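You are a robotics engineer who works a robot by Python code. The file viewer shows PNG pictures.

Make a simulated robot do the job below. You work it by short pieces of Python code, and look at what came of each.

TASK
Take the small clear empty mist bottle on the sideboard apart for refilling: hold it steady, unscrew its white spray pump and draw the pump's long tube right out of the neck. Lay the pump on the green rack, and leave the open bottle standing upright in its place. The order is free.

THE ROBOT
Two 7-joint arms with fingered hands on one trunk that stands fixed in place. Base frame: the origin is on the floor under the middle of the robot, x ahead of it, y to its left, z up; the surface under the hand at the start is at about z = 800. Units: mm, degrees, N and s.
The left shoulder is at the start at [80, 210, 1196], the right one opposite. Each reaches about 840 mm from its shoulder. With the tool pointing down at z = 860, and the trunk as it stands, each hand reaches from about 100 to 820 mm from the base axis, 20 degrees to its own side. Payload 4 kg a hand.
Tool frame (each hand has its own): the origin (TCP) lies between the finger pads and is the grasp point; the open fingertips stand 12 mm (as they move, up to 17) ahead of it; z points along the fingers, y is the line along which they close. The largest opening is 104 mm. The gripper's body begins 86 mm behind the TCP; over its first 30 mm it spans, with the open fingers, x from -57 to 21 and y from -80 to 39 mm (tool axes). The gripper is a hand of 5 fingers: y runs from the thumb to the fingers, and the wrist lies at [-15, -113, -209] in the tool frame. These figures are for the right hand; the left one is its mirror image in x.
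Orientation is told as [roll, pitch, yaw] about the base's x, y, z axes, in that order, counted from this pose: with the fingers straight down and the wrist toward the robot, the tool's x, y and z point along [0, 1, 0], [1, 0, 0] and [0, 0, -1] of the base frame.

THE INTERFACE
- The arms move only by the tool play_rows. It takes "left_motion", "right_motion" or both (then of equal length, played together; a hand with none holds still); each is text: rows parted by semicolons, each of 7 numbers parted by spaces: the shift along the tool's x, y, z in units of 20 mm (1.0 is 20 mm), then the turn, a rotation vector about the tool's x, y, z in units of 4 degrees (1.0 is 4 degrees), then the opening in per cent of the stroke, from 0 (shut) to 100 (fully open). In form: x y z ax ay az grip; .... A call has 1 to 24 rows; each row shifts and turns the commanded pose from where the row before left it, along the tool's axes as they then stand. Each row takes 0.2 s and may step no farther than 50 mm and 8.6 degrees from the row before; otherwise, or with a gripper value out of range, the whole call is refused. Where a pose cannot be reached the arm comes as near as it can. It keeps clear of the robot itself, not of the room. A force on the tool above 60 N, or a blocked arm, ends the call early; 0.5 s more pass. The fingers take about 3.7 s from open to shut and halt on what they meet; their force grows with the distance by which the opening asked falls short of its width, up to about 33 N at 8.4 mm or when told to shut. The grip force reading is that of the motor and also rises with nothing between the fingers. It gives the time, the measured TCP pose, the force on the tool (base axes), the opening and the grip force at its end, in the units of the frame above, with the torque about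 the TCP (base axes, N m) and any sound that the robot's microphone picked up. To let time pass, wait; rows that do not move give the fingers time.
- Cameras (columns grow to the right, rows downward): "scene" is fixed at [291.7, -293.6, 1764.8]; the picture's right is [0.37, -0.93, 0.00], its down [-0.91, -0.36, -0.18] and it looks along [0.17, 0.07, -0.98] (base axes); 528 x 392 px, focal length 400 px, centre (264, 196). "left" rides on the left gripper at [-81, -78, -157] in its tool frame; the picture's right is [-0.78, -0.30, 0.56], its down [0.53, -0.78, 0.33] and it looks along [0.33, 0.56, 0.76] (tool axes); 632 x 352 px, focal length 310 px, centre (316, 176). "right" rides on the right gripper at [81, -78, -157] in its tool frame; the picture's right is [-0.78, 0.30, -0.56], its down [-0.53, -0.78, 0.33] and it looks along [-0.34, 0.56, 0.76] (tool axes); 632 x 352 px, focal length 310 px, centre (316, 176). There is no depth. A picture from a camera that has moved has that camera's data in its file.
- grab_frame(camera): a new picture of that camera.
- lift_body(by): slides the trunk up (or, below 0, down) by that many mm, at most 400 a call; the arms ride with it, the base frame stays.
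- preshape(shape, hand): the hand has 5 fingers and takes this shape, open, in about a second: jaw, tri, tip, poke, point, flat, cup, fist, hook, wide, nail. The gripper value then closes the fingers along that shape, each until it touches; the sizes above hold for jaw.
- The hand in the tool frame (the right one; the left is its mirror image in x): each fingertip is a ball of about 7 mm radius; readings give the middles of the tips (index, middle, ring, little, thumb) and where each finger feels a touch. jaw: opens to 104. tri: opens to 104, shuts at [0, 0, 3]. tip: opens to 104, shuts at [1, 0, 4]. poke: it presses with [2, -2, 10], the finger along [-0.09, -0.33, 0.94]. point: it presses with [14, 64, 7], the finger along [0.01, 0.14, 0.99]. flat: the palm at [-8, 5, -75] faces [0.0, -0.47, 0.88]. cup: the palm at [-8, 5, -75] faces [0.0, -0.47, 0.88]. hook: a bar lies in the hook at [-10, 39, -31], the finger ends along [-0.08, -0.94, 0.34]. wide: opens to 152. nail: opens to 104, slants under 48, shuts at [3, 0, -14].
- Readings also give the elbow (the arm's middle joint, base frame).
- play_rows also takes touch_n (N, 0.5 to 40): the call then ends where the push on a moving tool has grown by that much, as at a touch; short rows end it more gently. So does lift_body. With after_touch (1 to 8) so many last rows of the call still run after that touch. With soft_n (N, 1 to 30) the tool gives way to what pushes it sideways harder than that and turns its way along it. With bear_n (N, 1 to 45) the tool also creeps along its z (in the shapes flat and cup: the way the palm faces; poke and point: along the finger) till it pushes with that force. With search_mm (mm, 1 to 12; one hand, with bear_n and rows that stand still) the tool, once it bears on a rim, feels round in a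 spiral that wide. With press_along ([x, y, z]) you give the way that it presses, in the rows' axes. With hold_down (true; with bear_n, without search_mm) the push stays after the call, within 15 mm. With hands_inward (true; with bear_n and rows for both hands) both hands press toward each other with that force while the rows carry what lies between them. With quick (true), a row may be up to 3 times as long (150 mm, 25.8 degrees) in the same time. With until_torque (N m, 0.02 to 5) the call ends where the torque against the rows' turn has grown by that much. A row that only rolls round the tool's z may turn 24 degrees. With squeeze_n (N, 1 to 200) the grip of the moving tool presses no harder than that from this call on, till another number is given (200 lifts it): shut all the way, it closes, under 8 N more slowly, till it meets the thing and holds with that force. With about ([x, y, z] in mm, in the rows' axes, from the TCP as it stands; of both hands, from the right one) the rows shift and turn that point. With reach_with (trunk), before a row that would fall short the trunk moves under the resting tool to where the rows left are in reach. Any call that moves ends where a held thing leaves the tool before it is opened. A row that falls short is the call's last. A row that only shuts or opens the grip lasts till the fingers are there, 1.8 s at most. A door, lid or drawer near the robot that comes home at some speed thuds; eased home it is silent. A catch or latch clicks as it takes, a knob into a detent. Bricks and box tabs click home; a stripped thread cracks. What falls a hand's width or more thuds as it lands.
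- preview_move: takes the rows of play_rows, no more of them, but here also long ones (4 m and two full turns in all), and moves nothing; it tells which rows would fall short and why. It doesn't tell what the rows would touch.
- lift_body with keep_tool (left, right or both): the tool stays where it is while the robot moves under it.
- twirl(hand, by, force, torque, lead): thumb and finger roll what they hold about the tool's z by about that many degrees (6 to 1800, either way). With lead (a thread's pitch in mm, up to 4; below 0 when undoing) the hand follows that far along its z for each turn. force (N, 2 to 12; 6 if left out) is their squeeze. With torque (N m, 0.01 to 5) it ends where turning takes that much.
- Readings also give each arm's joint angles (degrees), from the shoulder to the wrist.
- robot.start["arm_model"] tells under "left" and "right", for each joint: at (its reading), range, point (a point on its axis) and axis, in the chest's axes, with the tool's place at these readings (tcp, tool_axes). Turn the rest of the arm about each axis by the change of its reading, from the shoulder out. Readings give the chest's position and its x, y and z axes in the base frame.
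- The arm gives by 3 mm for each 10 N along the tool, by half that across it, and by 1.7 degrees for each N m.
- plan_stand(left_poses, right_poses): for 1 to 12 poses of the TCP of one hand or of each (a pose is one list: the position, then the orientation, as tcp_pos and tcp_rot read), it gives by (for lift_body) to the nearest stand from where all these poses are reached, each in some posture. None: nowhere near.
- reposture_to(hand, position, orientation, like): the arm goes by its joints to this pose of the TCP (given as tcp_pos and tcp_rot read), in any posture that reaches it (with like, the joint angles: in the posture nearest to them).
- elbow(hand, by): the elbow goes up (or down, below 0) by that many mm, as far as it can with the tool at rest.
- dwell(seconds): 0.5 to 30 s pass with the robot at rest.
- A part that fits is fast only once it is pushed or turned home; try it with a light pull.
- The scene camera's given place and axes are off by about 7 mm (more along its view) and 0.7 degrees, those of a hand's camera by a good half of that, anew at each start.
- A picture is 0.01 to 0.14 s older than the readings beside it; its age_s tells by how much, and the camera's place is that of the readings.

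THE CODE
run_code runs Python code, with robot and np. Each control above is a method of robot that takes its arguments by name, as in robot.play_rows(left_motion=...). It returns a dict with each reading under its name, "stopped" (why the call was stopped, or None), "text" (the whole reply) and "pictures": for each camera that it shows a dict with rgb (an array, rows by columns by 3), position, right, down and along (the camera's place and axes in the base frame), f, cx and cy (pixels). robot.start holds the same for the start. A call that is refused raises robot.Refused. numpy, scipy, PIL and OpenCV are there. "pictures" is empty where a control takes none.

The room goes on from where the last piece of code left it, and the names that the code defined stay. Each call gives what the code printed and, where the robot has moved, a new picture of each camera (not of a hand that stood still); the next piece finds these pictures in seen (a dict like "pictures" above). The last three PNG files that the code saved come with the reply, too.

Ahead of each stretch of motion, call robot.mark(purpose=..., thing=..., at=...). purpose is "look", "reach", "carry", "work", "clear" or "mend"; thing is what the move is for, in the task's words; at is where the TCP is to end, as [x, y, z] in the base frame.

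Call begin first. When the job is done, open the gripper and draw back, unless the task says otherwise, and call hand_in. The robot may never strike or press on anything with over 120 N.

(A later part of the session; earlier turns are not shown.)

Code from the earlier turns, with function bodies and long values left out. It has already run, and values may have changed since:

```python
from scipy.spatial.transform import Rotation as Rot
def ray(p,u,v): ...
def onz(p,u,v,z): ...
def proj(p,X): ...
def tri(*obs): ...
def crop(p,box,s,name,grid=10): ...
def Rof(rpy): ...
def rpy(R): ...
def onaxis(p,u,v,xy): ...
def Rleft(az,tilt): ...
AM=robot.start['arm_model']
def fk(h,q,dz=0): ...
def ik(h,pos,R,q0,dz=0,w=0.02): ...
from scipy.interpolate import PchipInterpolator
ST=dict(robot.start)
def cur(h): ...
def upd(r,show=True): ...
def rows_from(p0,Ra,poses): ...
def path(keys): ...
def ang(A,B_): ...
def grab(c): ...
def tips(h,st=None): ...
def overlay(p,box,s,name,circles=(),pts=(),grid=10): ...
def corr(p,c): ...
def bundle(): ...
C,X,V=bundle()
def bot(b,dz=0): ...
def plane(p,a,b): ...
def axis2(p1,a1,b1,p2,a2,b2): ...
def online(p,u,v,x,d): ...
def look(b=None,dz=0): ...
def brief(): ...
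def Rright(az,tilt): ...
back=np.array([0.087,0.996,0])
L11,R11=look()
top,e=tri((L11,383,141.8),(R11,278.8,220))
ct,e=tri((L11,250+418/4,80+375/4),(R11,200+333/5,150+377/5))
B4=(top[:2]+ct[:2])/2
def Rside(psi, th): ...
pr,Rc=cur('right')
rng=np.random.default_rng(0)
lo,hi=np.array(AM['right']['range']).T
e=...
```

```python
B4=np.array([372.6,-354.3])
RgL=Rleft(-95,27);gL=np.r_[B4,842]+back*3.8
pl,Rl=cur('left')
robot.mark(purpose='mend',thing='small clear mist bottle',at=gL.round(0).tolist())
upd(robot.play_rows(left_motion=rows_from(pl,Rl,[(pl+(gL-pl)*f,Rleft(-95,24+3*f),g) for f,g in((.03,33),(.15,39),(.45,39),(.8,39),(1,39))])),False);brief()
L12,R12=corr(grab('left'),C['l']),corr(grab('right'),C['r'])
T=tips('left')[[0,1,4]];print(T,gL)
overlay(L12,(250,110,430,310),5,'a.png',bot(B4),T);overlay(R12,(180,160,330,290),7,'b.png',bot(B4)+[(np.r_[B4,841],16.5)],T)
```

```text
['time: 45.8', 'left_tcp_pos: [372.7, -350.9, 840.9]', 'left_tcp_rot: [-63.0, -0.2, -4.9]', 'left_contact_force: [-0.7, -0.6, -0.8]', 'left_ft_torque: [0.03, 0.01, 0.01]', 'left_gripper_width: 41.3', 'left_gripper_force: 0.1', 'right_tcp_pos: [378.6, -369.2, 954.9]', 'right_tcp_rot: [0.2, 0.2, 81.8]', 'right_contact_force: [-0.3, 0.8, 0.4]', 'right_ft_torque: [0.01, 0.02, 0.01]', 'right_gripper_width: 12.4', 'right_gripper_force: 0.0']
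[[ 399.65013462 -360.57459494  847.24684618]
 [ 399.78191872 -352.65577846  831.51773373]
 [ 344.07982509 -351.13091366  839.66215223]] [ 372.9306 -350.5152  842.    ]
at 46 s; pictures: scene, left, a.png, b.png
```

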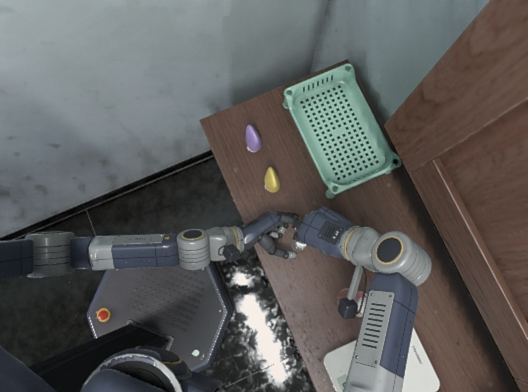

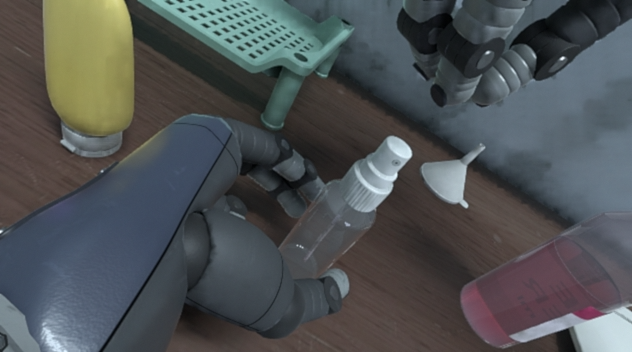

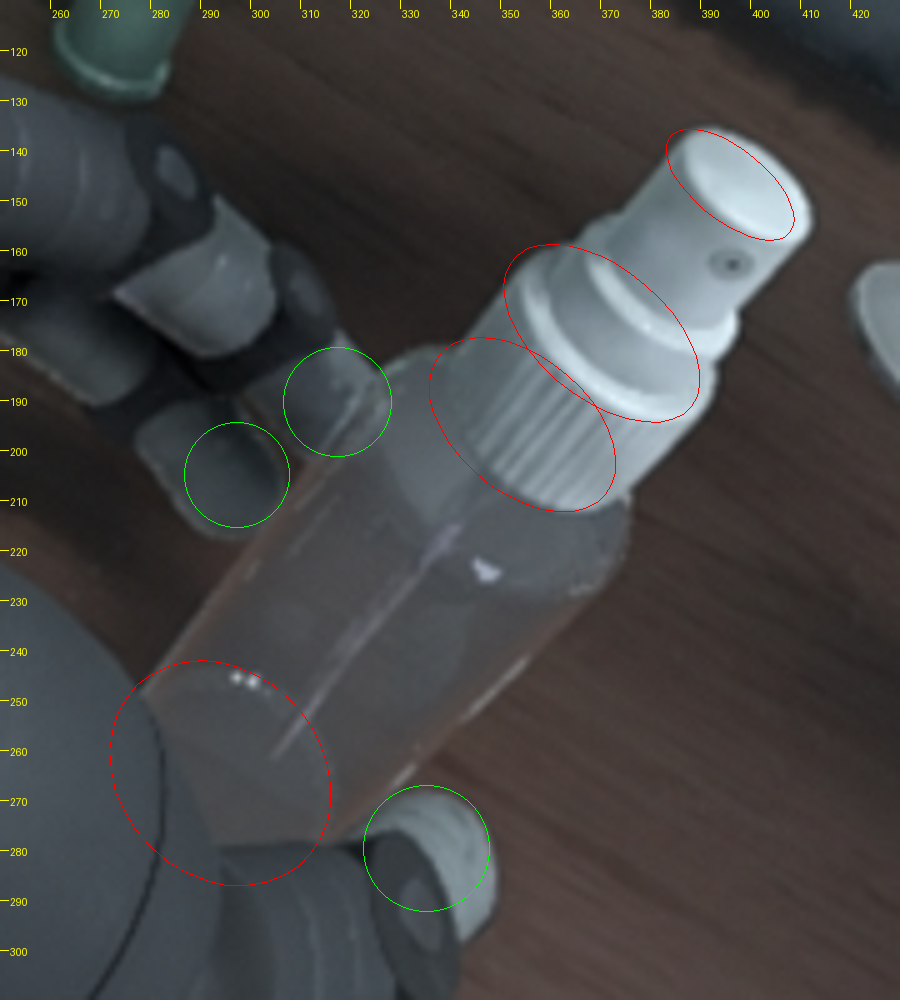

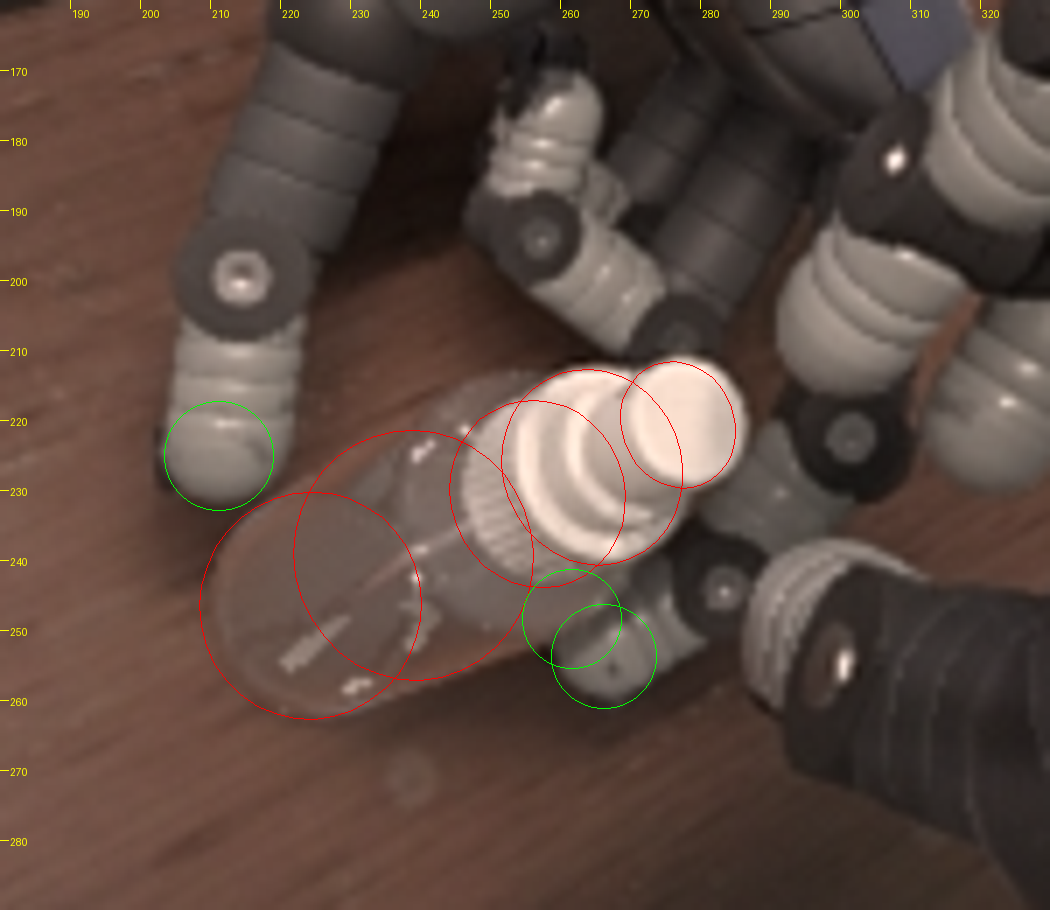

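```python
pl,Rl=cur('left')
robot.mark(purpose='work',thing='small clear mist bottle',at=pl.round(0).tolist())
upd(robot.play_rows(left_motion='0 0 0 0 0 0 0; 0 0 0 0 0 0 0',squeeze_n=26),False);brief()
upd(robot.play_rows(left_motion='; '.join(['0 0 0 0 0 0 0']*3),bear_n=6,press_along=(Rl.T@[0,0,-1]).round(4).tolist(),hold_down=True),False);brief();print(ST['left_fingertips'])
Rs=Rside(77,30);gS=np.r_[B4,888.5]-Rs[:,2]*3.5;preS=gS+[-4,0,58]
q0=np.array(ST['right_joint angles'],float)
qS,e=ik('right',preS,Rs,np.array([100,97,-138,114,50,29,-58.]));print(qS.round(0),e)
for f in np.linspace(0,1,9):
    p_,R_,pts=fk('right',q0+(qS-q0)*f);print(round(f,2),'tcp',p_.round(0),'z',R_[:,2].round(2),'cam',(p_+R_@[81,-78,-157]).round(0),'idx',(p_+R_@[0,60,3]).round(0),'thumb',(p_+R_@[0,-60,3]).round(0),'wr',pts[5].round(0),'el',pts[3].round(0))
print('left cam',(pl+Rl@[-81,-78,-157]).round(0))
```

```text
['time: 47.5', 'left_tcp_pos: [372.6, -351.3, 841.0]', 'left_tcp_rot: [-63.1, -0.2, -5.0]', 'left_contact_force: [0.4, 0.6, -0.6]', 'left_ft_torque: [0.02, 0.01, -0.04]', 'left_gripper_width: 24.2', 'left_gripper_force: 26.4', 'left_touch: [[-8.7, 16.6, 2.5], [8.4, 15.2, 4.7], -, -, [-1.5, -15.9, 3.0]]', 'right_tcp_pos: [378.6, -369.3, 954.9]', 'right_tcp_rot: [0.2, 0.2, 81.8]', 'right_contact_force: [-0.7, -0.3, 0.0]', 'right_ft_torque: [-0.02, -0.02, 0.02]', 'right_gripper_width: 12.4', 'right_gripper_force: 0.2']
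['time: 48.3', 'left_tcp_pos: [373.0, -351.1, 840.6]', 'left_tcp_rot: [-63.3, -0.3, -5.1]', 'left_contact_force: [-0.1, -0.8, 5.1]', 'left_still pressing with: 6', 'left_ft_torque: [0.01, -0.03, 0.0]', 'left_gripper_width: 24.2', 'left_gripper_force: 25.8', 'left_touch: [[-8.8, 16.2, 3.4], [9.5, 14.8, 5.1], -, -, [-0.9, -15.7, 3.3]]', 'right_tcp_pos: [378.4, -369.1, 955.0]', 'right_tcp_rot: [0.2, 0.2, 81.8]', 'right_contact_force: [-0.5, -0.6, -0.1]', 'right_ft_torque: [-0.02, 0.0, -0.01]', 'right_gripper_width: 12.4', 'right_gripper_force: 0.1']
[[-9.4, 19.2, 3.5], [9.1, 19.2, 3.5], [25.3, -4.9, -65.2], [37.1, -6.3, -69.5], [-1.3, -20.6, 2.7]]
[ 104.  109. -143.  120.   52.   34.  -53.] 0.025890755558611655
0.0 tcp [ 378. -368.  957.] z [-0.   -0.01 -1.  ] cam [ 287. -433. 1114.] idx [ 387. -309.  953.] thumb [ 369. -428.  954.] wr [ 377. -482. 1167.] el [  86. -508. 1238.]
0.12 tcp [ 385. -411.  922.] z [ 0.05 -0.21 -0.98] cam [ 277. -431. 1081.] idx [ 402. -355.  907.] thumb [ 369. -468.  930.] wr [ 357. -478. 1149.] el [  74. -506. 1247.]
0.25 tcp [ 391. -450.  901.] z [ 0.13 -0.38 -0.91] cam [ 267. -434. 1048.] idx [ 413. -399.  879.] thumb [ 369. -504.  917.] wr [ 335. -473. 1132.] el [  63. -504. 1257.]
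0.38 tcp [ 396. -478.  893.] z [ 0.23 -0.51 -0.83] cam [ 255. -439. 1019.] idx [ 423. -431.  868.] thumb [ 370. -528.  913.] wr [ 310. -469. 1116.] el [  52. -501. 1266.]
0.5 tcp [ 401. -489.  895.] z [ 0.35 -0.57 -0.74] cam [ 243. -443.  996.] idx [ 431. -444.  870.] thumb [ 373. -539.  915.] wr [ 284. -463. 1101.] el [  41. -498. 1275.]
0.62 tcp [ 403. -481.  902.] z [ 0.49 -0.57 -0.66] cam [ 230. -442.  978.] idx [ 434. -435.  880.] thumb [ 376. -531.  921.] wr [ 256. -456. 1088.] el [  31. -493. 1284.]
0.75 tcp [ 400. -454.  914.] z [ 0.63 -0.5  -0.59] cam [ 215. -434.  965.] idx [ 429. -404.  897.] thumb [ 376. -507.  927.] wr [ 228. -448. 1078.] el [  21. -489. 1293.]
0.88 tcp [ 389. -410.  928.] z [ 0.75 -0.37 -0.54] cam [ 198. -416.  958.] idx [ 412. -355.  918.] thumb [ 370. -466.  935.] wr [ 199. -437. 1071.] el [  12. -483. 1301.]
1.0 tcp [ 366. -354.  948.] z [ 0.84 -0.19 -0.5 ] cam [ 176. -390.  957.] idx [ 382. -296.  947.] thumb [ 355. -413.  947.] wr [ 171. -425. 1066.] el [   3. -478. 1310.]
left cam [ 303. -241.  984.]
at 48 s; pictures: scene, left
```

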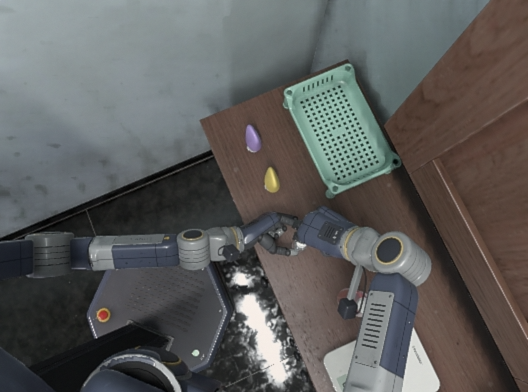

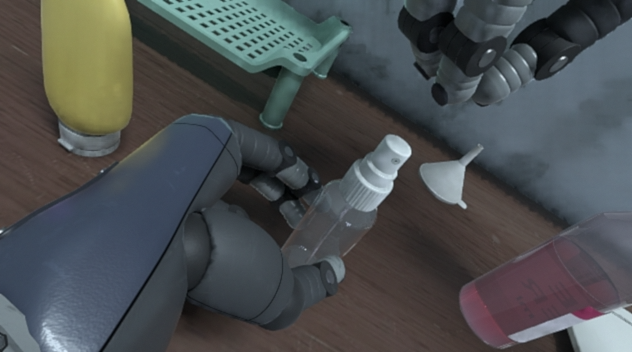

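```python
pr,Rc=cur('right')
def sidepath(keys):
    t=[k[0] for k in keys];f=PchipInterpolator(t,np.array([np.r_[k[1],k[2],k[3],k[4]] for k in keys],float))
    return [(f(i)[:3],Rside(f(i)[3],f(i)[4]),float(f(i)[5])) for i in range(1,t[-1]+1)]
for mid in((77,55),(62,55),(52,55),(45,60)):
    ps=sidepath([(0,pr,82,90,95),(7,[385,-362,962],mid[0],mid[1],56),(14,preS,77,30,42),(19,gS,77,30,36),(23,gS,97,30,36)])
    print(mid,robot.preview_move(right_motion=rows_from(pr,Rc,ps))['text'].split('\n')[0])
    q=np.array(ST['right_joint angles'],float)
    for i,(p_,R_,_) in enumerate(ps):
        q,e=ik('right',p_,R_,q,w=0.05)
        if i in(3,5,6,7,8,10,13,18,22): print('  ',i,q.round(0),round(e,1),'cam',(p_+R_@[81,-78,-157]).round(0))
```

```text
(77, 55) right hand would fall short: row 8, 9, 10, 11, 12, 13, 14 (row 8: the arm would meet the robot's body; short by 1.0 mm and 3.0 degrees; another posture of the arm reaches the last pose; with reach_with the robot looks for a place from which the rows are in reach)
   3 [101.  91. -99. 104. 126. -57. -96.] 0.0 cam [ 239. -414. 1078.]
   5 [ 107.   90. -101.  110.  125.  -48. -102.] 0.0 cam [ 222. -406. 1056.]
   6 [ 107.   99. -109.  113.  139.  -37. -116.] 0.2 cam [ 215. -403. 1044.]
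   7 [ 107.  104. -115.  115.  154.  -29. -134.] 0.2 cam [ 208. -400. 1031.]
   8 [ 107.  105. -119.  116.  164.  -25. -147.] 6.3 cam [ 200. -398. 1017.]
   10 [ 107.  101. -121.  119.  164.  -18. -155.] 30.4 cam [ 186. -393.  986.]
   13 [ 107.   98. -123.  121.  164.  -12. -162.] 49.1 cam [ 176. -390.  957.]
   18 [ 107.   88. -128.  113.  164.  -15. -172.] 42.5 cam [ 180. -390.  899.]
   22 [ 107.   82. -120.   97.  154.  -49. -172.] 27.8 cam [ 204. -453.  899.]
(62, 55) right hand would fall short: row 7, 8, 9, 10, 11, 12, 13, 14 (row 7: the arm would meet the robot's body; short by 1.0 mm and 4.0 degrees; another posture of the arm reaches the last pose; with reach_with the robot looks for a place from which the rows are in reach)
   3 [ 103.   96. -102.  110.  124.  -44.  -84.] 0.0 cam [ 232. -382. 1078.]
   5 [ 107.  101. -108.  118.  122.  -27.  -86.] 0.1 cam [ 216. -363. 1056.]
   6 [ 107.  105. -113.  121.  128.  -18.  -94.] 0.1 cam [ 210. -357. 1044.]
   7 [ 107.  107. -118.  123.  145.  -11. -115.] 0.5 cam [ 204. -356. 1031.]
   8 [ 107.  107. -121.  124.  164.   -7. -140.] 6.4 cam [ 196. -359. 1017.]
   10 [ 107.  102. -122.  124.  164.   -7. -152.] 29.9 cam [ 183. -373.  986.]
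   13 [ 107.   98. -123.  121.  164.  -12. -162.] 49.1 cam [ 176. -390.  957.]
   18 [ 107.   88. -128.  113.  164.  -15. -172.] 42.5 cam [ 180. -390.  899.]
   22 [ 107.   82. -120.   97.  154.  -49. -172.] 27.8 cam [ 204. -453.  899.]
(52, 55) right hand would fall short: row 7, 8, 9, 10, 11, 12, 13, 14, 15, 16, 17, 18, 19, 20, 21, 22, 23 (row 7: the arm would meet the robot's body; short by 2.0 mm and 7.0 degrees; another posture of the arm reaches the last pose; with reach_with the robot looks for a place from which the rows are in reach)
   3 [ 103.  101. -106.  114.  122.  -35.  -74.] 0.0 cam [ 231. -360. 1078.]
   5 [ 103.  111. -116.  123.  113.  -11.  -65.] 0.1 cam [ 219. -334. 1056.]
   6 [ 106.  106. -115.  126.   82.  -12.  -41.] 0.4 cam [ 214. -327. 1044.]
   7 [ 107.  105. -117.  128.   59.   -8.  -24.] 0.4 cam [ 207. -327. 1031.]
   8 [ 107.  107. -122.  128.    5.   -4.   23.] 2.9 cam [ 198. -333. 1017.]
   10 [ 101.  115. -140.  126. -104.  -26.  119.] 0.1 cam [ 182. -360.  986.]
   13 [ 102.  110. -145.  120. -125.  -36.  125.] 0.0 cam [ 176. -390.  957.]
   18 [ 102.   97. -147.  112. -129.  -32.  120.] 0.0 cam [ 180. -390.  899.]
   22 [  94.   99. -147.   99. -155.  -49.  142.] 0.0 cam [ 204. -453.  899.]
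(45, 60) every row is in reach
   3 [ 101.  104. -107.  114.  121.  -34.  -65.] 0.0 cam [ 239. -351. 1087.]
   5 [  98.  117. -118.  123.  107.   -9.  -46.] 0.1 cam [ 229. -321. 1068.]
   6 [ 104.  106. -111.  126.   73.  -19.  -22.] 0.2 cam [ 225. -312. 1057.]
   7 [ 107.  101. -112.  129.   60.  -19.  -18.] 0.1 cam [ 217. -311. 1044.]
   8 [ 107.  105. -118.  130.   35.  -10.    0.] 0.4 cam [ 205. -318. 1028.]
   10 [ 100.  116. -139.  127.  -96.  -24.  115.] 0.3 cam [ 183. -352.  992.]
   13 [ 102.  111. -145.  120. -124.  -36.  124.] 0.0 cam [ 176. -390.  957.]
   18 [ 102.   97. -147.  112. -129.  -32.  120.] 0.0 cam [ 180. -390.  899.]
   22 [  94.   99. -147.   99. -155.  -49.  142.] 0.0 cam [ 204. -453.  899.]
at 48 s; pictures: scene
```

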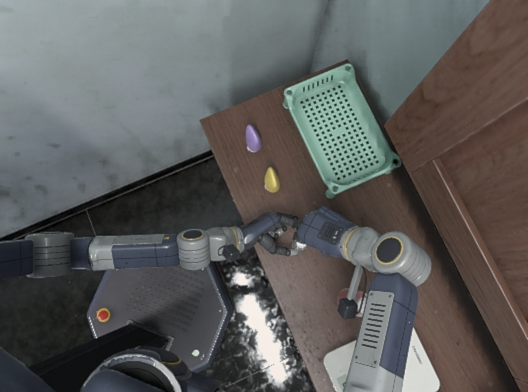

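```python
robot.mark(purpose='reach',thing='white spray pump',at=gS.round(0).tolist())
upd(robot.preshape(shape='tip',hand='right'),False)
pr,Rc=cur('right')
ps=sidepath([(0,pr,82,90,95),(7,[385,-362,962],45,60,56),(14,preS,77,30,42),(19,gS,77,30,36),(23,gS,97,30,36)])
pv=robot.preview_move(right_motion=rows_from(pr,Rc,ps))['text'];print(pv)
if pv.startswith('every'):
    r=upd(robot.play_rows(right_motion=rows_from(pr,Rc,ps[:15])))
    L13,R13=corr(grab('left'),C['l']),corr(grab('right'),C['r'])
    overlay(L13,(0,0,632,352),2,'a.png',bot(B4),tips('right')[[0,4]],50);overlay(R13,(0,0,632,352),2,'b.png',bot(B4),tips('right')[[0,4]],50)
```

```text
every row is in reach
right fingertips at the last pose, as now bent (base frame): [[365.0, -296.0, 886.0], [337.0, -363.0, 919.0], [335.0, -366.0, 939.0], [336.0, -367.0, 951.0], [379.0, -412.0, 888.0]]
Traceback (most recent call last):
  File "code32", line 8, in <module>
    r=upd(robot.play_rows(right_motion=rows_from(pr,Rc,ps[:15])))
          ~~~~~~~~~~~~~~~^^^^^^^^^^^^^^^^^^^^^^^^^^^^^^^^^^^^^^^
Refused: row 1 steps farther than a row can; nothing moved
at 49 s; pictures: scene, right
```

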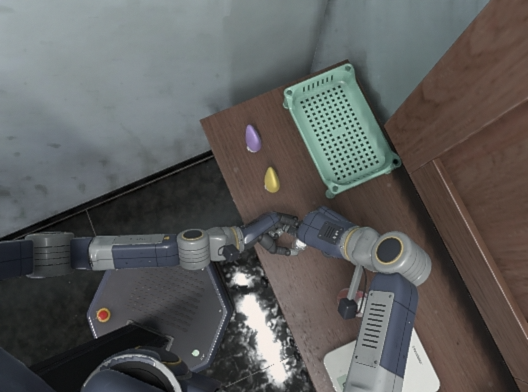

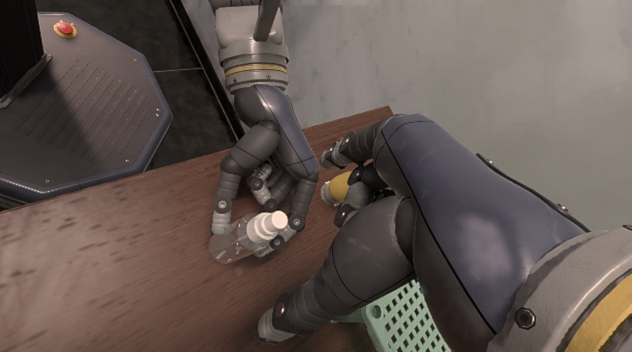

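```python
pr,Rc=cur('right')
ps=sidepath([(0,pr,82,90,95),(10,[385,-362,962],45,60,50),(19,preS,77,30,42),(22,gS,77,30,36),(24,gS,97,30,36)])
print(max(ang(a,b[1]) for a,b in zip([Rc]+[p[1] for p in ps],ps[:19])))
pv=robot.preview_move(right_motion=rows_from(pr,Rc,ps))['text'];print(pv)
if pv.startswith('every'):
    r=upd(robot.play_rows(right_motion=rows_from(pr,Rc,ps[:19])))
    L13,R13=corr(grab('left'),C['l']),corr(grab('right'),C['r'])
    overlay(L13,(0,0,632,352),2,'a.png',bot(B4),tips('right')[[0,4]],50);overlay(R13,(0,0,632,352),2,'b.png',bot(B4),tips('right')[[0,4]],50)
```

```text
7.562351276607802
every row is in reach
right fingertips at the last pose, as now bent (base frame): [[365.0, -296.0, 887.0], [338.0, -363.0, 919.0], [335.0, -366.0, 939.0], [336.0, -367.0, 952.0], [379.0, -412.0, 889.0]]
time: 55.4
left_tcp_pos: [372.5, -351.5, 840.9]
left_tcp_rot: [-63.6, -0.2, -5.0]
left_contact_force: [-1.0, -0.4, 6.1]
left_still pressing with: 6
left_ft_torque: [0.03, 0.04, -0.04]
left_gripper_width: 23.1
left_gripper_force: 26.3
left_shape: tri
left_fingertips: [[-7.9, 19.7, 4.2], [9.5, 19.8, 3.7], [25.3, -4.9, -65.2], [37.3, -4.8, -70.8], [1.3, -19.6, 2.3]]
left_touch: [[-7.7, 15.9, 2.7], [8.2, 14.7, 4.9], -, -, [-0.3, -15.7, 2.5]]
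left_joint angles: [-50.1, 25.5, -18.2, 62.6, -23.7, -20.9, 106.8]
left_elbow: [156.0, 127.6, 918.2]
right_tcp_pos: [365.6, -353.4, 949.1]
right_tcp_rot: [-60.5, 0.1, 77.1]
right_contact_force: [0.2, 0.3, -0.1]
right_ft_torque: [0.04, -0.04, -0.04]
right_gripper_width: 44.1
right_gripper_force: 0.0
right_shape: tip
right_fingertips: [[-0.6, 29.1, 3.6], [-9.2, -4.3, -46.3], [-25.0, -6.3, -56.5], [-35.6, -7.2, -61.7], [0.1, -30.0, 2.5]]
right_joint angles: [94.2, 1.1, -27.2, 119.8, 72.4, -105.5, -133.9]
right_elbow: [73.3, -197.2, 894.6]
right joints allow a turn about the tool's z of: [80.0, -180.0]
trunk travel left (down, up): [-570.0, 270.0]
chest position: [0.8, 0.2, 1196.4]
chest axes: [[1.0, 0.0, -0.0009], [0.0, 1.0, 0.0008], [0.0009, -0.0008, 1.0]]
at 55 s; pictures: scene, right, a.png, b.png
```

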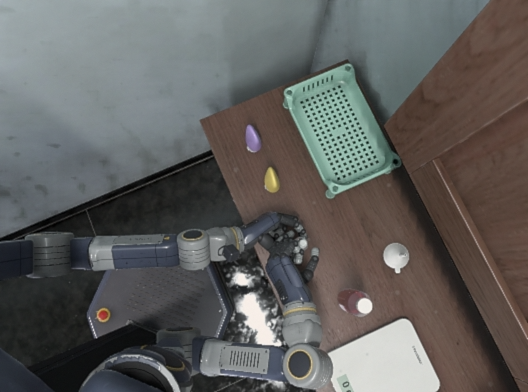

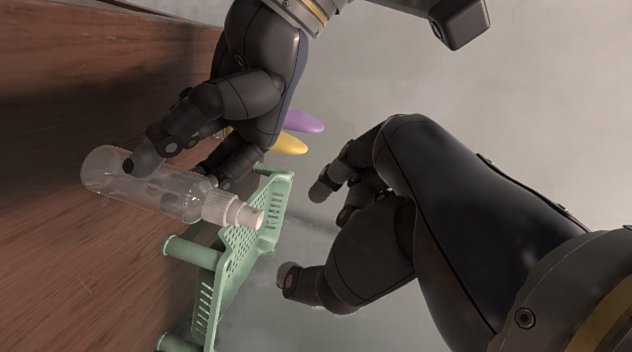

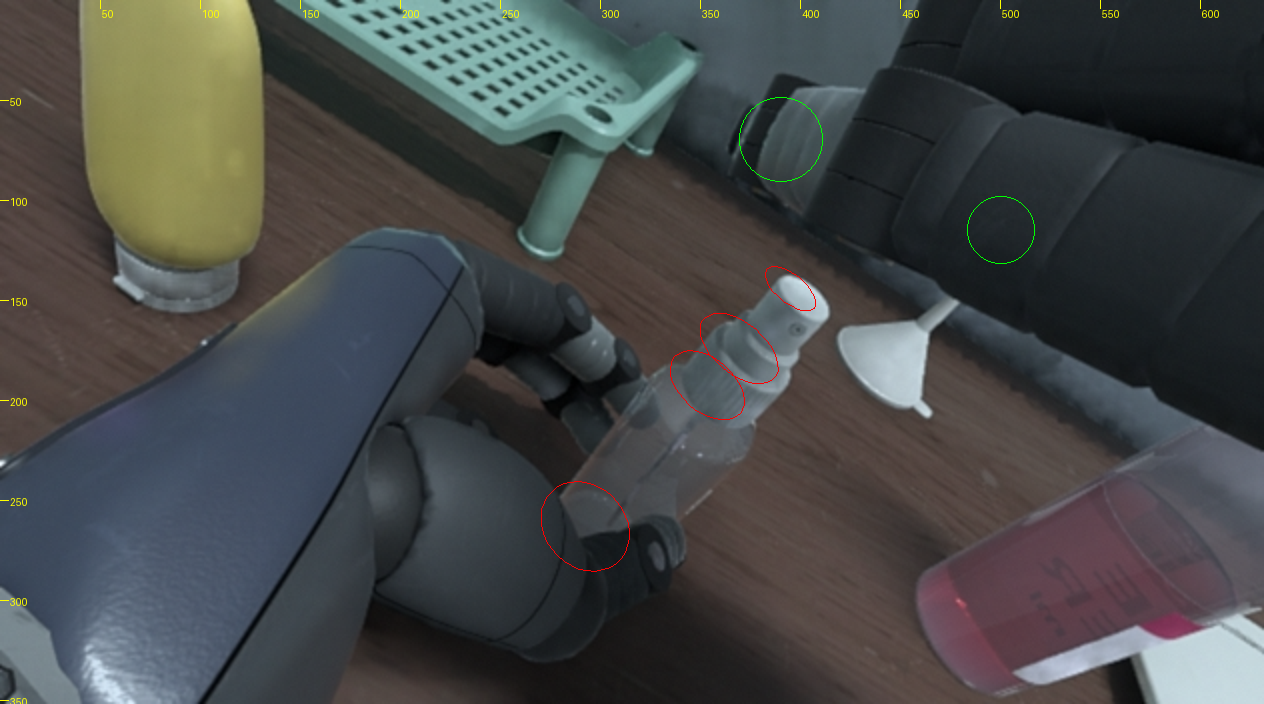

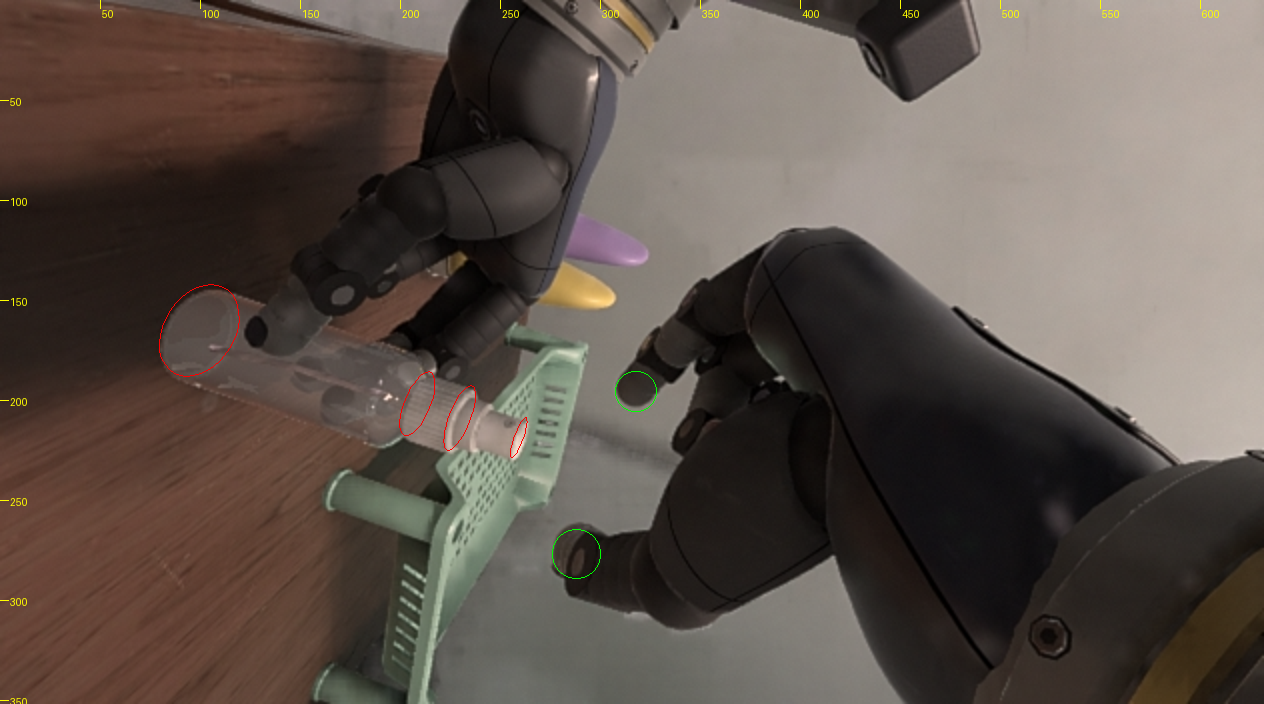

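```python
top,e=tri((L13,401.5,150.5),(R13,259.7,219.5));print(top,e)
col=B4+(top[:2]-B4)*0.8
Rs=Rside(74,23);gS=np.r_[col,888.3]-Rs[:,2]*3.6;print(gS)
pr,Rc=cur('right')
ps=path([(0,pr,Rc,42),(5,gS+[0,0,9],Rs,39),(7,gS,Rs,36)])
pv=robot.preview_move(right_motion=rows_from(pr,Rc,ps+[(gS,Rside(a,23),36) for a in(82,90,97)]))['text'];print(pv)
if pv.startswith('every'):
    r=upd(robot.play_rows(right_motion=rows_from(pr,Rc,ps)))
    T=tips('right')[[0,4]];print(T,T.mean(0))
    L14,R14=look(T.mean(0)[:2])
```

```text
[ 368.6 -355.2  917.2] [0.5, 0.5]
[ 366.2145542  -354.10658811  889.70663206]
every row is in reach
right fingertips at the last pose, as now bent (base frame): [[367.0, -325.0, 887.0], [328.0, -364.0, 915.0], [326.0, -367.0, 933.0], [325.0, -368.0, 946.0], [373.0, -384.0, 887.0]]
time: 57.2
left_tcp_pos: [372.6, -351.4, 840.9]
left_tcp_rot: [-63.6, -0.2, -5.0]
left_contact_force: [0.5, -0.6, 5.4]
left_still pressing with: 6
left_ft_torque: [0.02, 0.03, -0.01]
left_gripper_width: 23.1
left_gripper_force: 26.6
left_shape: tri
left_fingertips: [[-7.9, 19.7, 4.2], [9.5, 19.8, 3.7], [25.3, -4.9, -65.2], [37.3, -4.8, -70.8], [1.3, -19.6, 2.3]]
left_touch: [[-7.9, 16.4, 2.9], [8.6, 14.9, 5.0], -, -, [0.2, -15.9, 3.0]]
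left_joint angles: [-50.1, 25.5, -18.2, 62.6, -23.7, -20.9, 106.8]
left_elbow: [156.8, 129.0, 915.8]
right_tcp_pos: [367.2, -355.2, 887.9]
right_tcp_rot: [-66.7, -0.4, 73.8]
right_contact_force: [0.1, -0.1, 0.6]
right_ft_torque: [0.03, 0.04, -0.03]
right_gripper_width: 38.0
right_gripper_force: 0.0
right_shape: tip
right_fingertips: [[-0.3, 23.9, 2.6], [-8.5, -4.0, -48.6], [-24.6, -7.7, -54.7], [-35.6, -7.2, -61.7], [-0.1, -25.0, 1.6]]
right_joint angles: [89.2, -10.9, -16.9, 112.0, 70.0, -99.7, -156.1]
right_elbow: [73.8, -134.9, 900.5]
right joints allow a turn about the tool's z of: [90.0, -40.0]
trunk travel left (down, up): [-570.0, 270.0]
chest position: [0.8, 0.4, 1196.2]
chest axes: [[1.0, 0.0, -0.0009], [0.0, 1.0, 0.0007], [0.0009, -0.0007, 1.0]]
[[ 376.27628677 -332.9438187   887.31398608]
 [ 361.67559529 -379.62414678  887.18445351]] [ 368.97594103 -356.28398274  887.24921979]
at 57 s; pictures: scene, right, a.png, b.png
```

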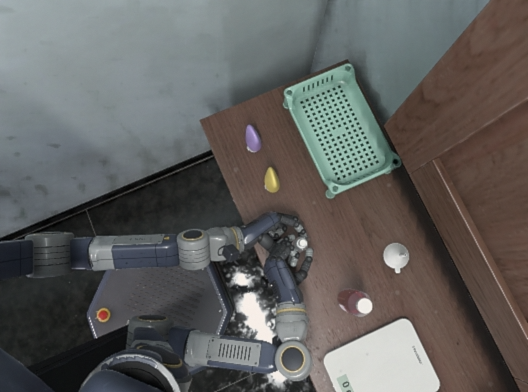

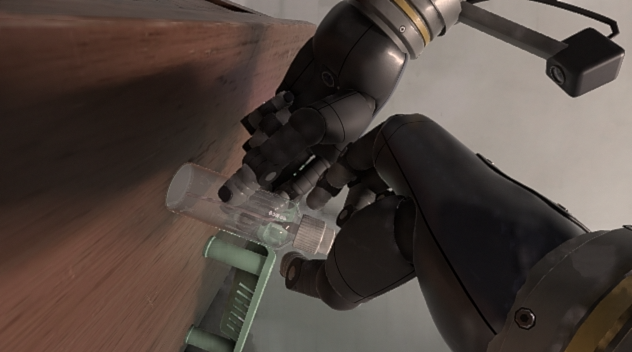

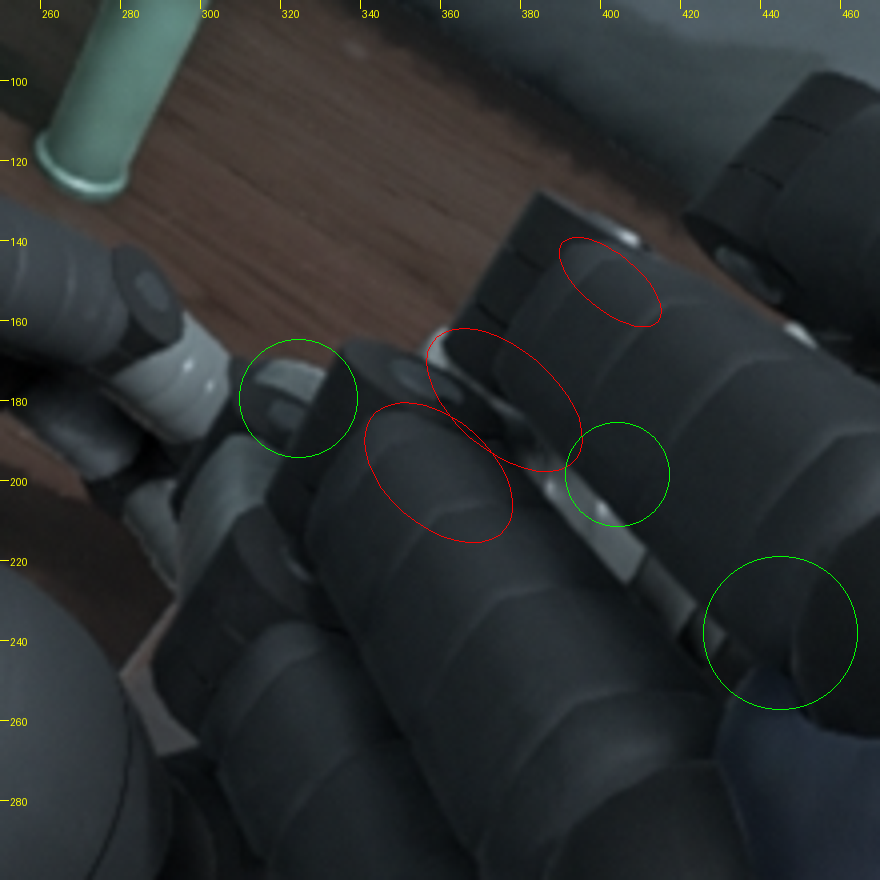

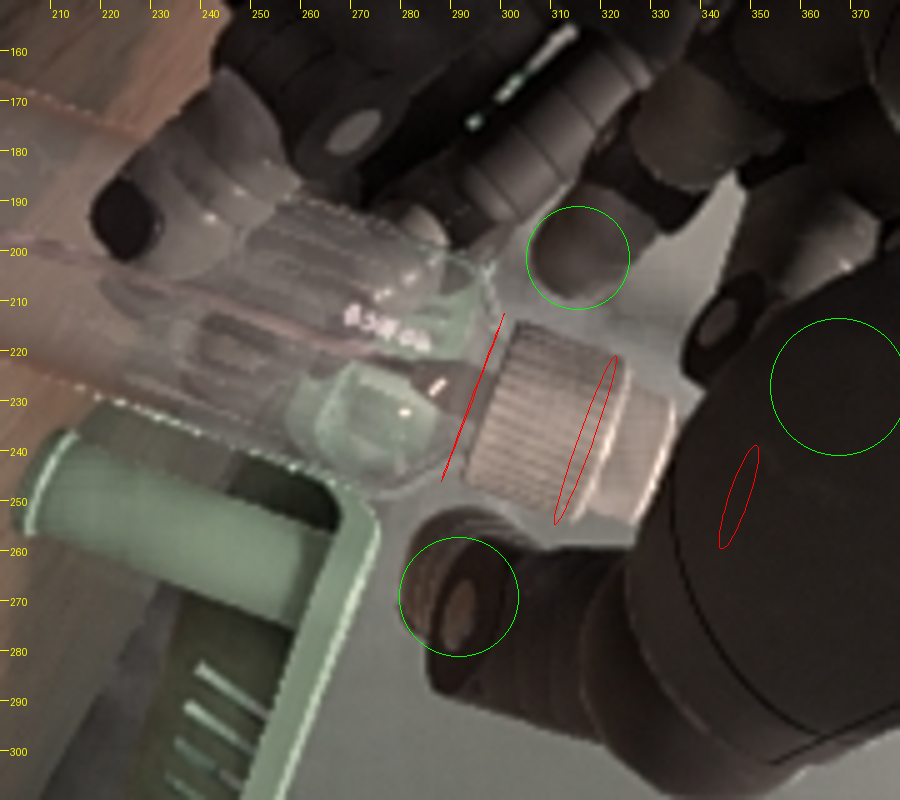

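```python
pr,Rc=cur('right');tg=pr+[-0.5,0.4,2.3]
robot.mark(purpose='work',thing='white spray pump',at=tg.round(0).tolist())
r=upd(robot.play_rows(right_motion=rows_from(pr,Rc,[(tg,Rc,31),(tg,Rc,0),(tg,Rc,0),(tg,Rc,0)]),squeeze_n=27))
def look2():
    Rx=corr(grab('right'),C['r']);Sx=corr(grab('scene'),C['s'])
    crop(Rx,(150,140,380,310),4,'a.png');crop(Sx,(265,205,345,290),10,'b.png');return Rx,Sx
R15,S15=look2()
```

```text
time: 59.3
left_tcp_pos: [373.2, -351.5, 840.7]
left_tcp_rot: [-63.6, -0.2, -4.9]
left_contact_force: [2.1, 0.3, 7.7]
left_mean force: [1.49, -0.32, 6.24]
left_still pressing with: 6
left_ft_torque: [0.01, 0.06, -0.03]
left_gripper_width: 23.1
left_gripper_force: 26.1
left_shape: tri
left_fingertips: [[-7.9, 19.7, 4.2], [9.5, 19.8, 3.7], [25.3, -4.9, -65.2], [37.3, -4.8, -70.8], [0.0, -19.7, 2.0]]
left_touch: [[-8.4, 16.2, 2.5], [7.5, 14.8, 4.4], -, -, [0.0, -15.3, 3.0]]
left_joint angles: [-50.0, 25.6, -18.2, 62.6, -23.5, -20.9, 106.7]
left_elbow: [156.8, 129.0, 915.8]
right_tcp_pos: [365.2, -354.2, 889.0]
right_tcp_rot: [-66.6, -0.4, 73.9]
right_contact_force: [-2.8, 0.2, -0.4]
right_mean force: [-1.79, 0.2, -0.18]
right_ft_torque: [0.0, 0.02, 0.02]
right_gripper_width: 14.2
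right_gripper_force: 26.7
right_shape: tip
right_fingertips: [[0.5, 12.5, 2.8], [-7.7, -2.9, -54.7], [-25.9, -7.3, -62.5], [-36.3, -7.5, -68.0], [0.2, -15.5, 1.5]]
right_touch: [[0.4, 9.6, 5.3], -, -, -, [-0.2, -11.4, 3.8]]
right_joint angles: [89.3, -11.2, -16.7, 112.7, 70.1, -100.2, -155.8]
right_elbow: [74.2, -136.8, 903.4]
right joints allow a turn about the tool's z of: [80.0, -40.0]
trunk travel left (down, up): [-570.0, 270.0]
chest position: [0.8, 0.4, 1196.2]
chest axes: [[1.0, 0.0, -0.0009], [0.0, 1.0, 0.0007], [0.0009, -0.0007, 1.0]]
at 59 s; pictures: scene, right, a.png, b.png
```

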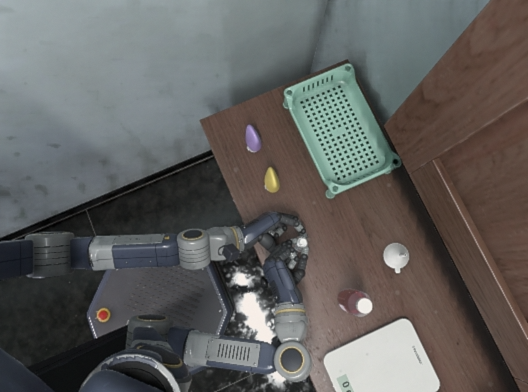

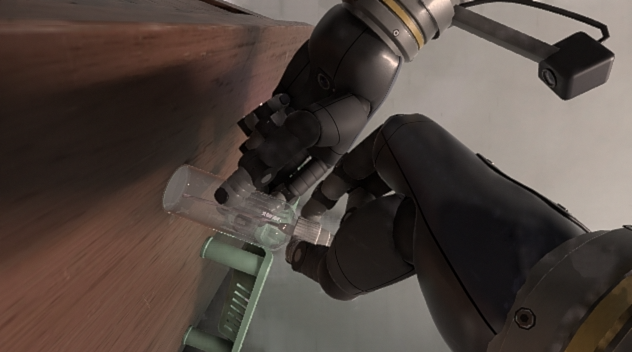

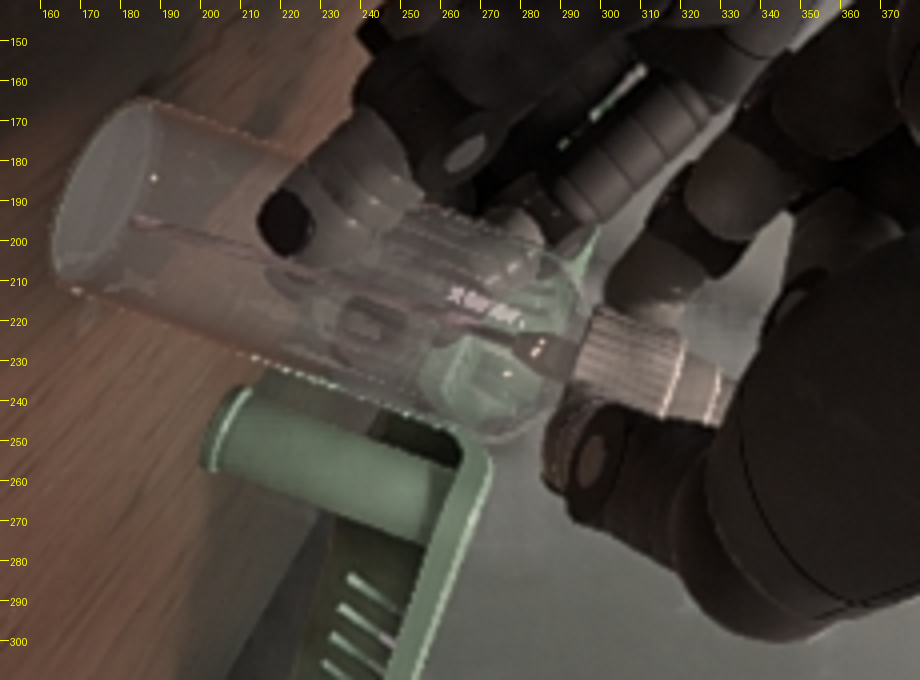

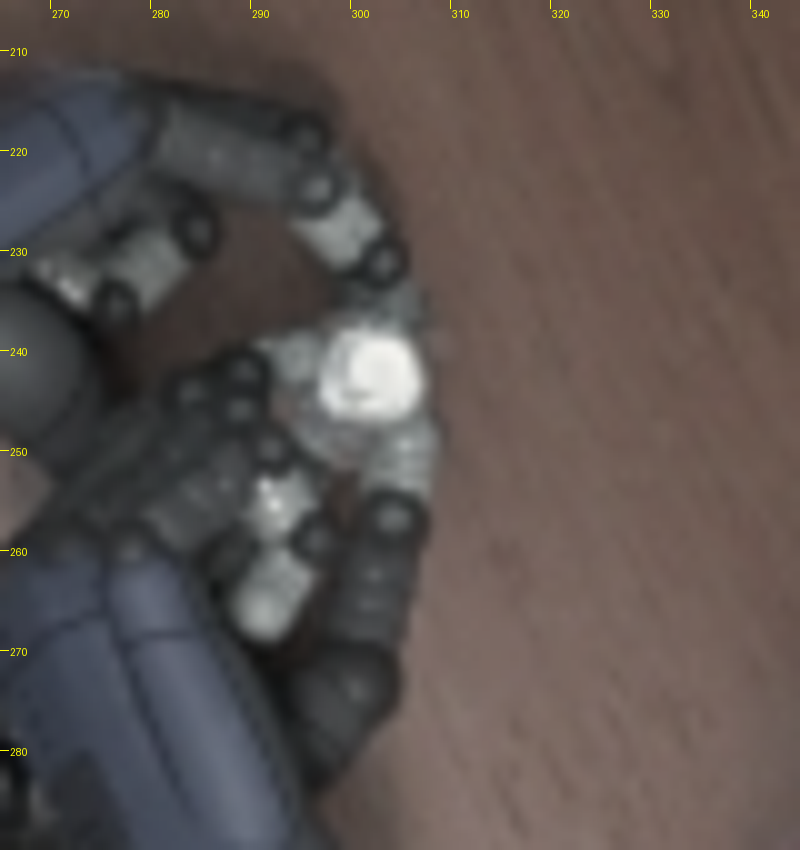

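```python
pr,Rc=cur('right');a=Rc[:,2].copy();a[2]=0;a/=np.linalg.norm(a);tg=pr+a*3.8+[0,0,1]
r=upd(robot.play_rows(right_motion=rows_from(pr,Rc,[(pr,Rc,26),(tg,Rc,26),(tg,Rc,0),(tg,Rc,0),(tg,Rc,0)])))
R15,S15=look2()
```

```text
time: 62.1
left_tcp_pos: [372.5, -352.1, 841.7]
left_tcp_rot: [-63.5, -0.3, -5.0]
left_contact_force: [0.1, 0.2, 5.5]
left_mean force: [0.28, -0.42, 6.06]
left_still pressing with: 6
left_ft_torque: [0.01, 0.01, 0.0]
left_gripper_width: 23.0
left_gripper_force: 25.8
left_shape: tri
left_fingertips: [[-7.9, 19.7, 4.2], [8.0, 19.0, 3.8], [25.3, -4.9, -65.2], [37.3, -4.8, -70.8], [0.0, -19.7, 2.0]]
left_touch: [[-8.3, 16.0, 3.3], [7.8, 14.8, 5.2], -, -, [-0.3, -16.5, 3.4]]
left_joint angles: [-50.2, 25.5, -18.2, 62.6, -23.7, -20.9, 106.8]
left_elbow: [156.8, 129.0, 915.8]
right_tcp_pos: [369.8, -355.8, 891.5]
right_tcp_rot: [-66.7, -0.5, 73.9]
right_contact_force: [0.7, 0.6, 0.1]
right_mean force: [0.63, 0.56, 0.47]
right_ft_torque: [0.05, -0.01, 0.01]
right_gripper_width: 15.3
right_gripper_force: 27.2
right_shape: tip
right_fingertips: [[1.1, 12.8, 3.5], [-9.1, -4.0, -55.7], [-24.4, -6.1, -63.7], [-35.7, -6.4, -68.9], [-0.8, -16.6, 1.8]]
right_touch: [[0.9, 10.2, 3.2], -, -, -, [-0.3, -13.4, 3.1]]
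right_joint angles: [88.9, -10.6, -17.2, 112.3, 70.2, -99.4, -155.2]
right_elbow: [70.9, -136.5, 903.1]
right joints allow a turn about the tool's z of: [90.0, -40.0]
trunk travel left (down, up): [-570.0, 270.0]
chest position: [1.0, 0.4, 1196.2]
chest axes: [[1.0, 0.0, -0.0011], [0.0, 1.0, 0.0006], [0.0011, -0.0006, 1.0]]
at 62 s; pictures: scene, right, a.png, b.png
```

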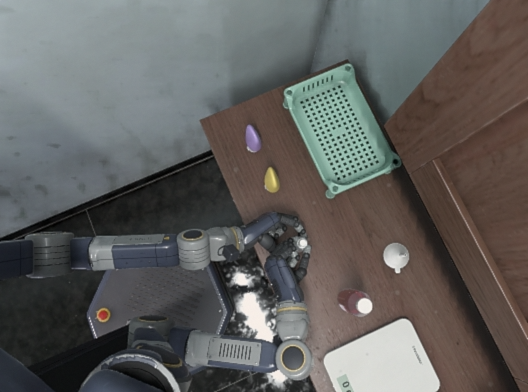

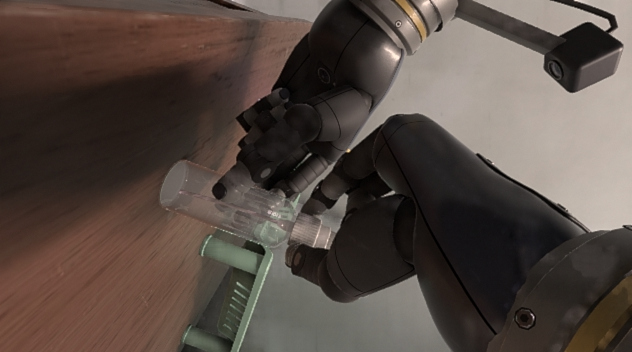

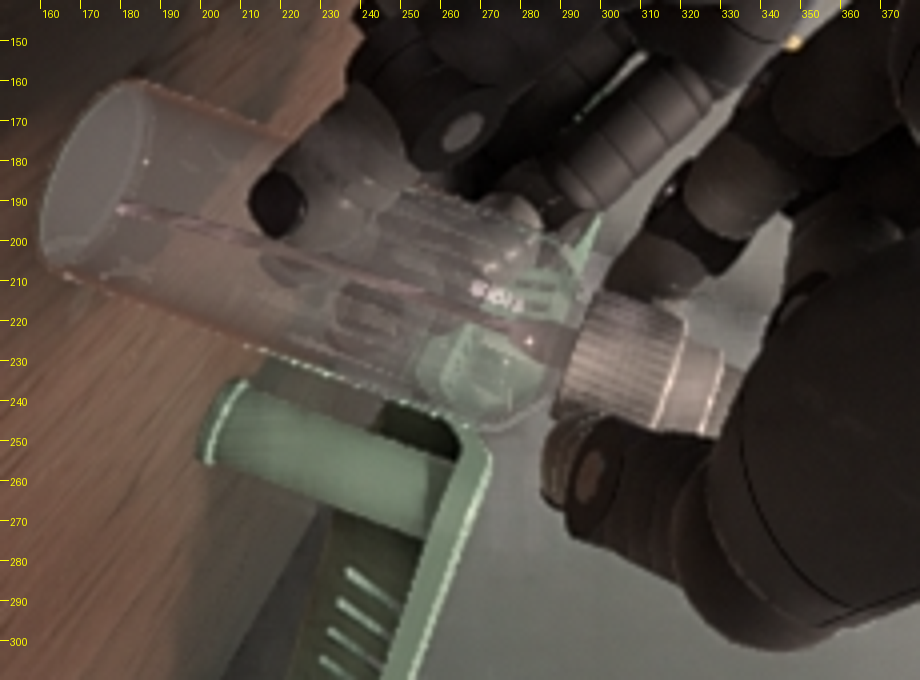

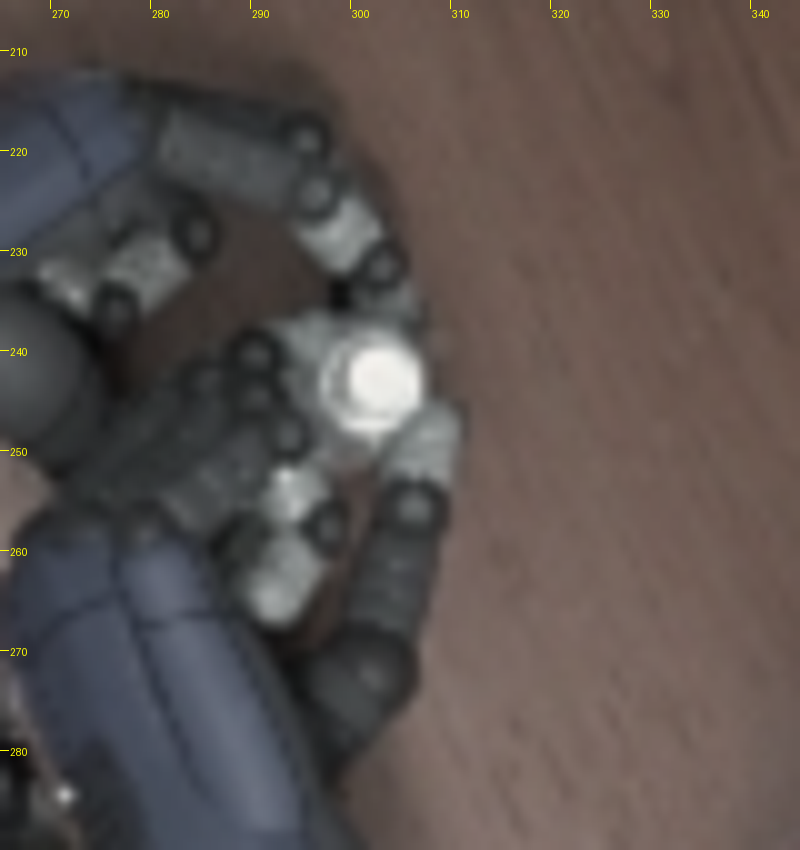

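```python
def swing(h,deg,n,centre,**kw):
    p,R=cur(h);ax=R.T@[0,0,1]*deg/n/4
    m='; '.join([f'0 0 0 {ax[0]:.4f} {ax[1]:.4f} {ax[2]:.4f} 0']*n)
    return upd(robot.play_rows(**{h+'_motion':m},about=list(centre),**kw),False)
r=swing('right',15,6,[0.3,-1.6,3.1],until_torque=0.6);print(r['text'])
R16,S16=look2()
```

```text
time: 64.0
left_tcp_pos: [373.1, -351.9, 840.0]
left_tcp_rot: [-63.4, -0.3, -4.7]
left_contact_force: [0.6, 0.3, 5.8]
left_still pressing with: 6
left_ft_torque: [-0.03, -0.03, 0.22]
left_gripper_width: 23.0
left_gripper_force: 26.0
left_shape: tri
left_fingertips: [[-7.9, 18.9, 3.3], [9.0, 18.3, 3.1], [25.3, -4.9, -65.2], [37.3, -4.8, -70.8], [0.4, -20.6, 3.3]]
left_touch: [[-7.5, 14.3, 3.9], [8.0, 15.3, 4.8], -, -, [-0.4, -16.0, 3.4]]
left_joint angles: [-50.5, 25.4, -17.8, 62.8, -24.6, -21.1, 107.4]
left_elbow: [154.8, 128.7, 917.4]
right_tcp_pos: [369.2, -356.9, 892.1]
right_tcp_rot: [-66.7, -0.4, 88.5]
right_contact_force: [-0.2, -1.4, -0.2]
right_ft_torque: [-0.05, -0.01, -0.2]
right_gripper_width: 14.9
right_gripper_force: 27.1
right_shape: tip
right_fingertips: [[0.1, 14.3, 4.5], [-9.0, -3.2, -58.9], [-26.0, -3.9, -66.5], [-36.9, -6.6, -69.9], [1.6, -16.2, 0.9]]
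right_touch: [[0.0, 11.0, 3.8], -, -, -, [0.9, -11.5, 2.8]]
right_joint angles: [86.5, 1.5, -18.1, 102.7, 75.9, -109.4, -156.3]
right_elbow: [73.4, -201.8, 892.2]
right joints allow a turn about the tool's z of: [230.0, -20.0]
trunk travel left (down, up): [-570.0, 270.0]
chest position: [1.0, 0.0, 1196.1]
chest axes: [[1.0, 0.0, -0.0011], [0.0, 1.0, 0.001], [0.0011, -0.001, 1.0]]
at 64 s; pictures: scene, right, a.png, b.png
```

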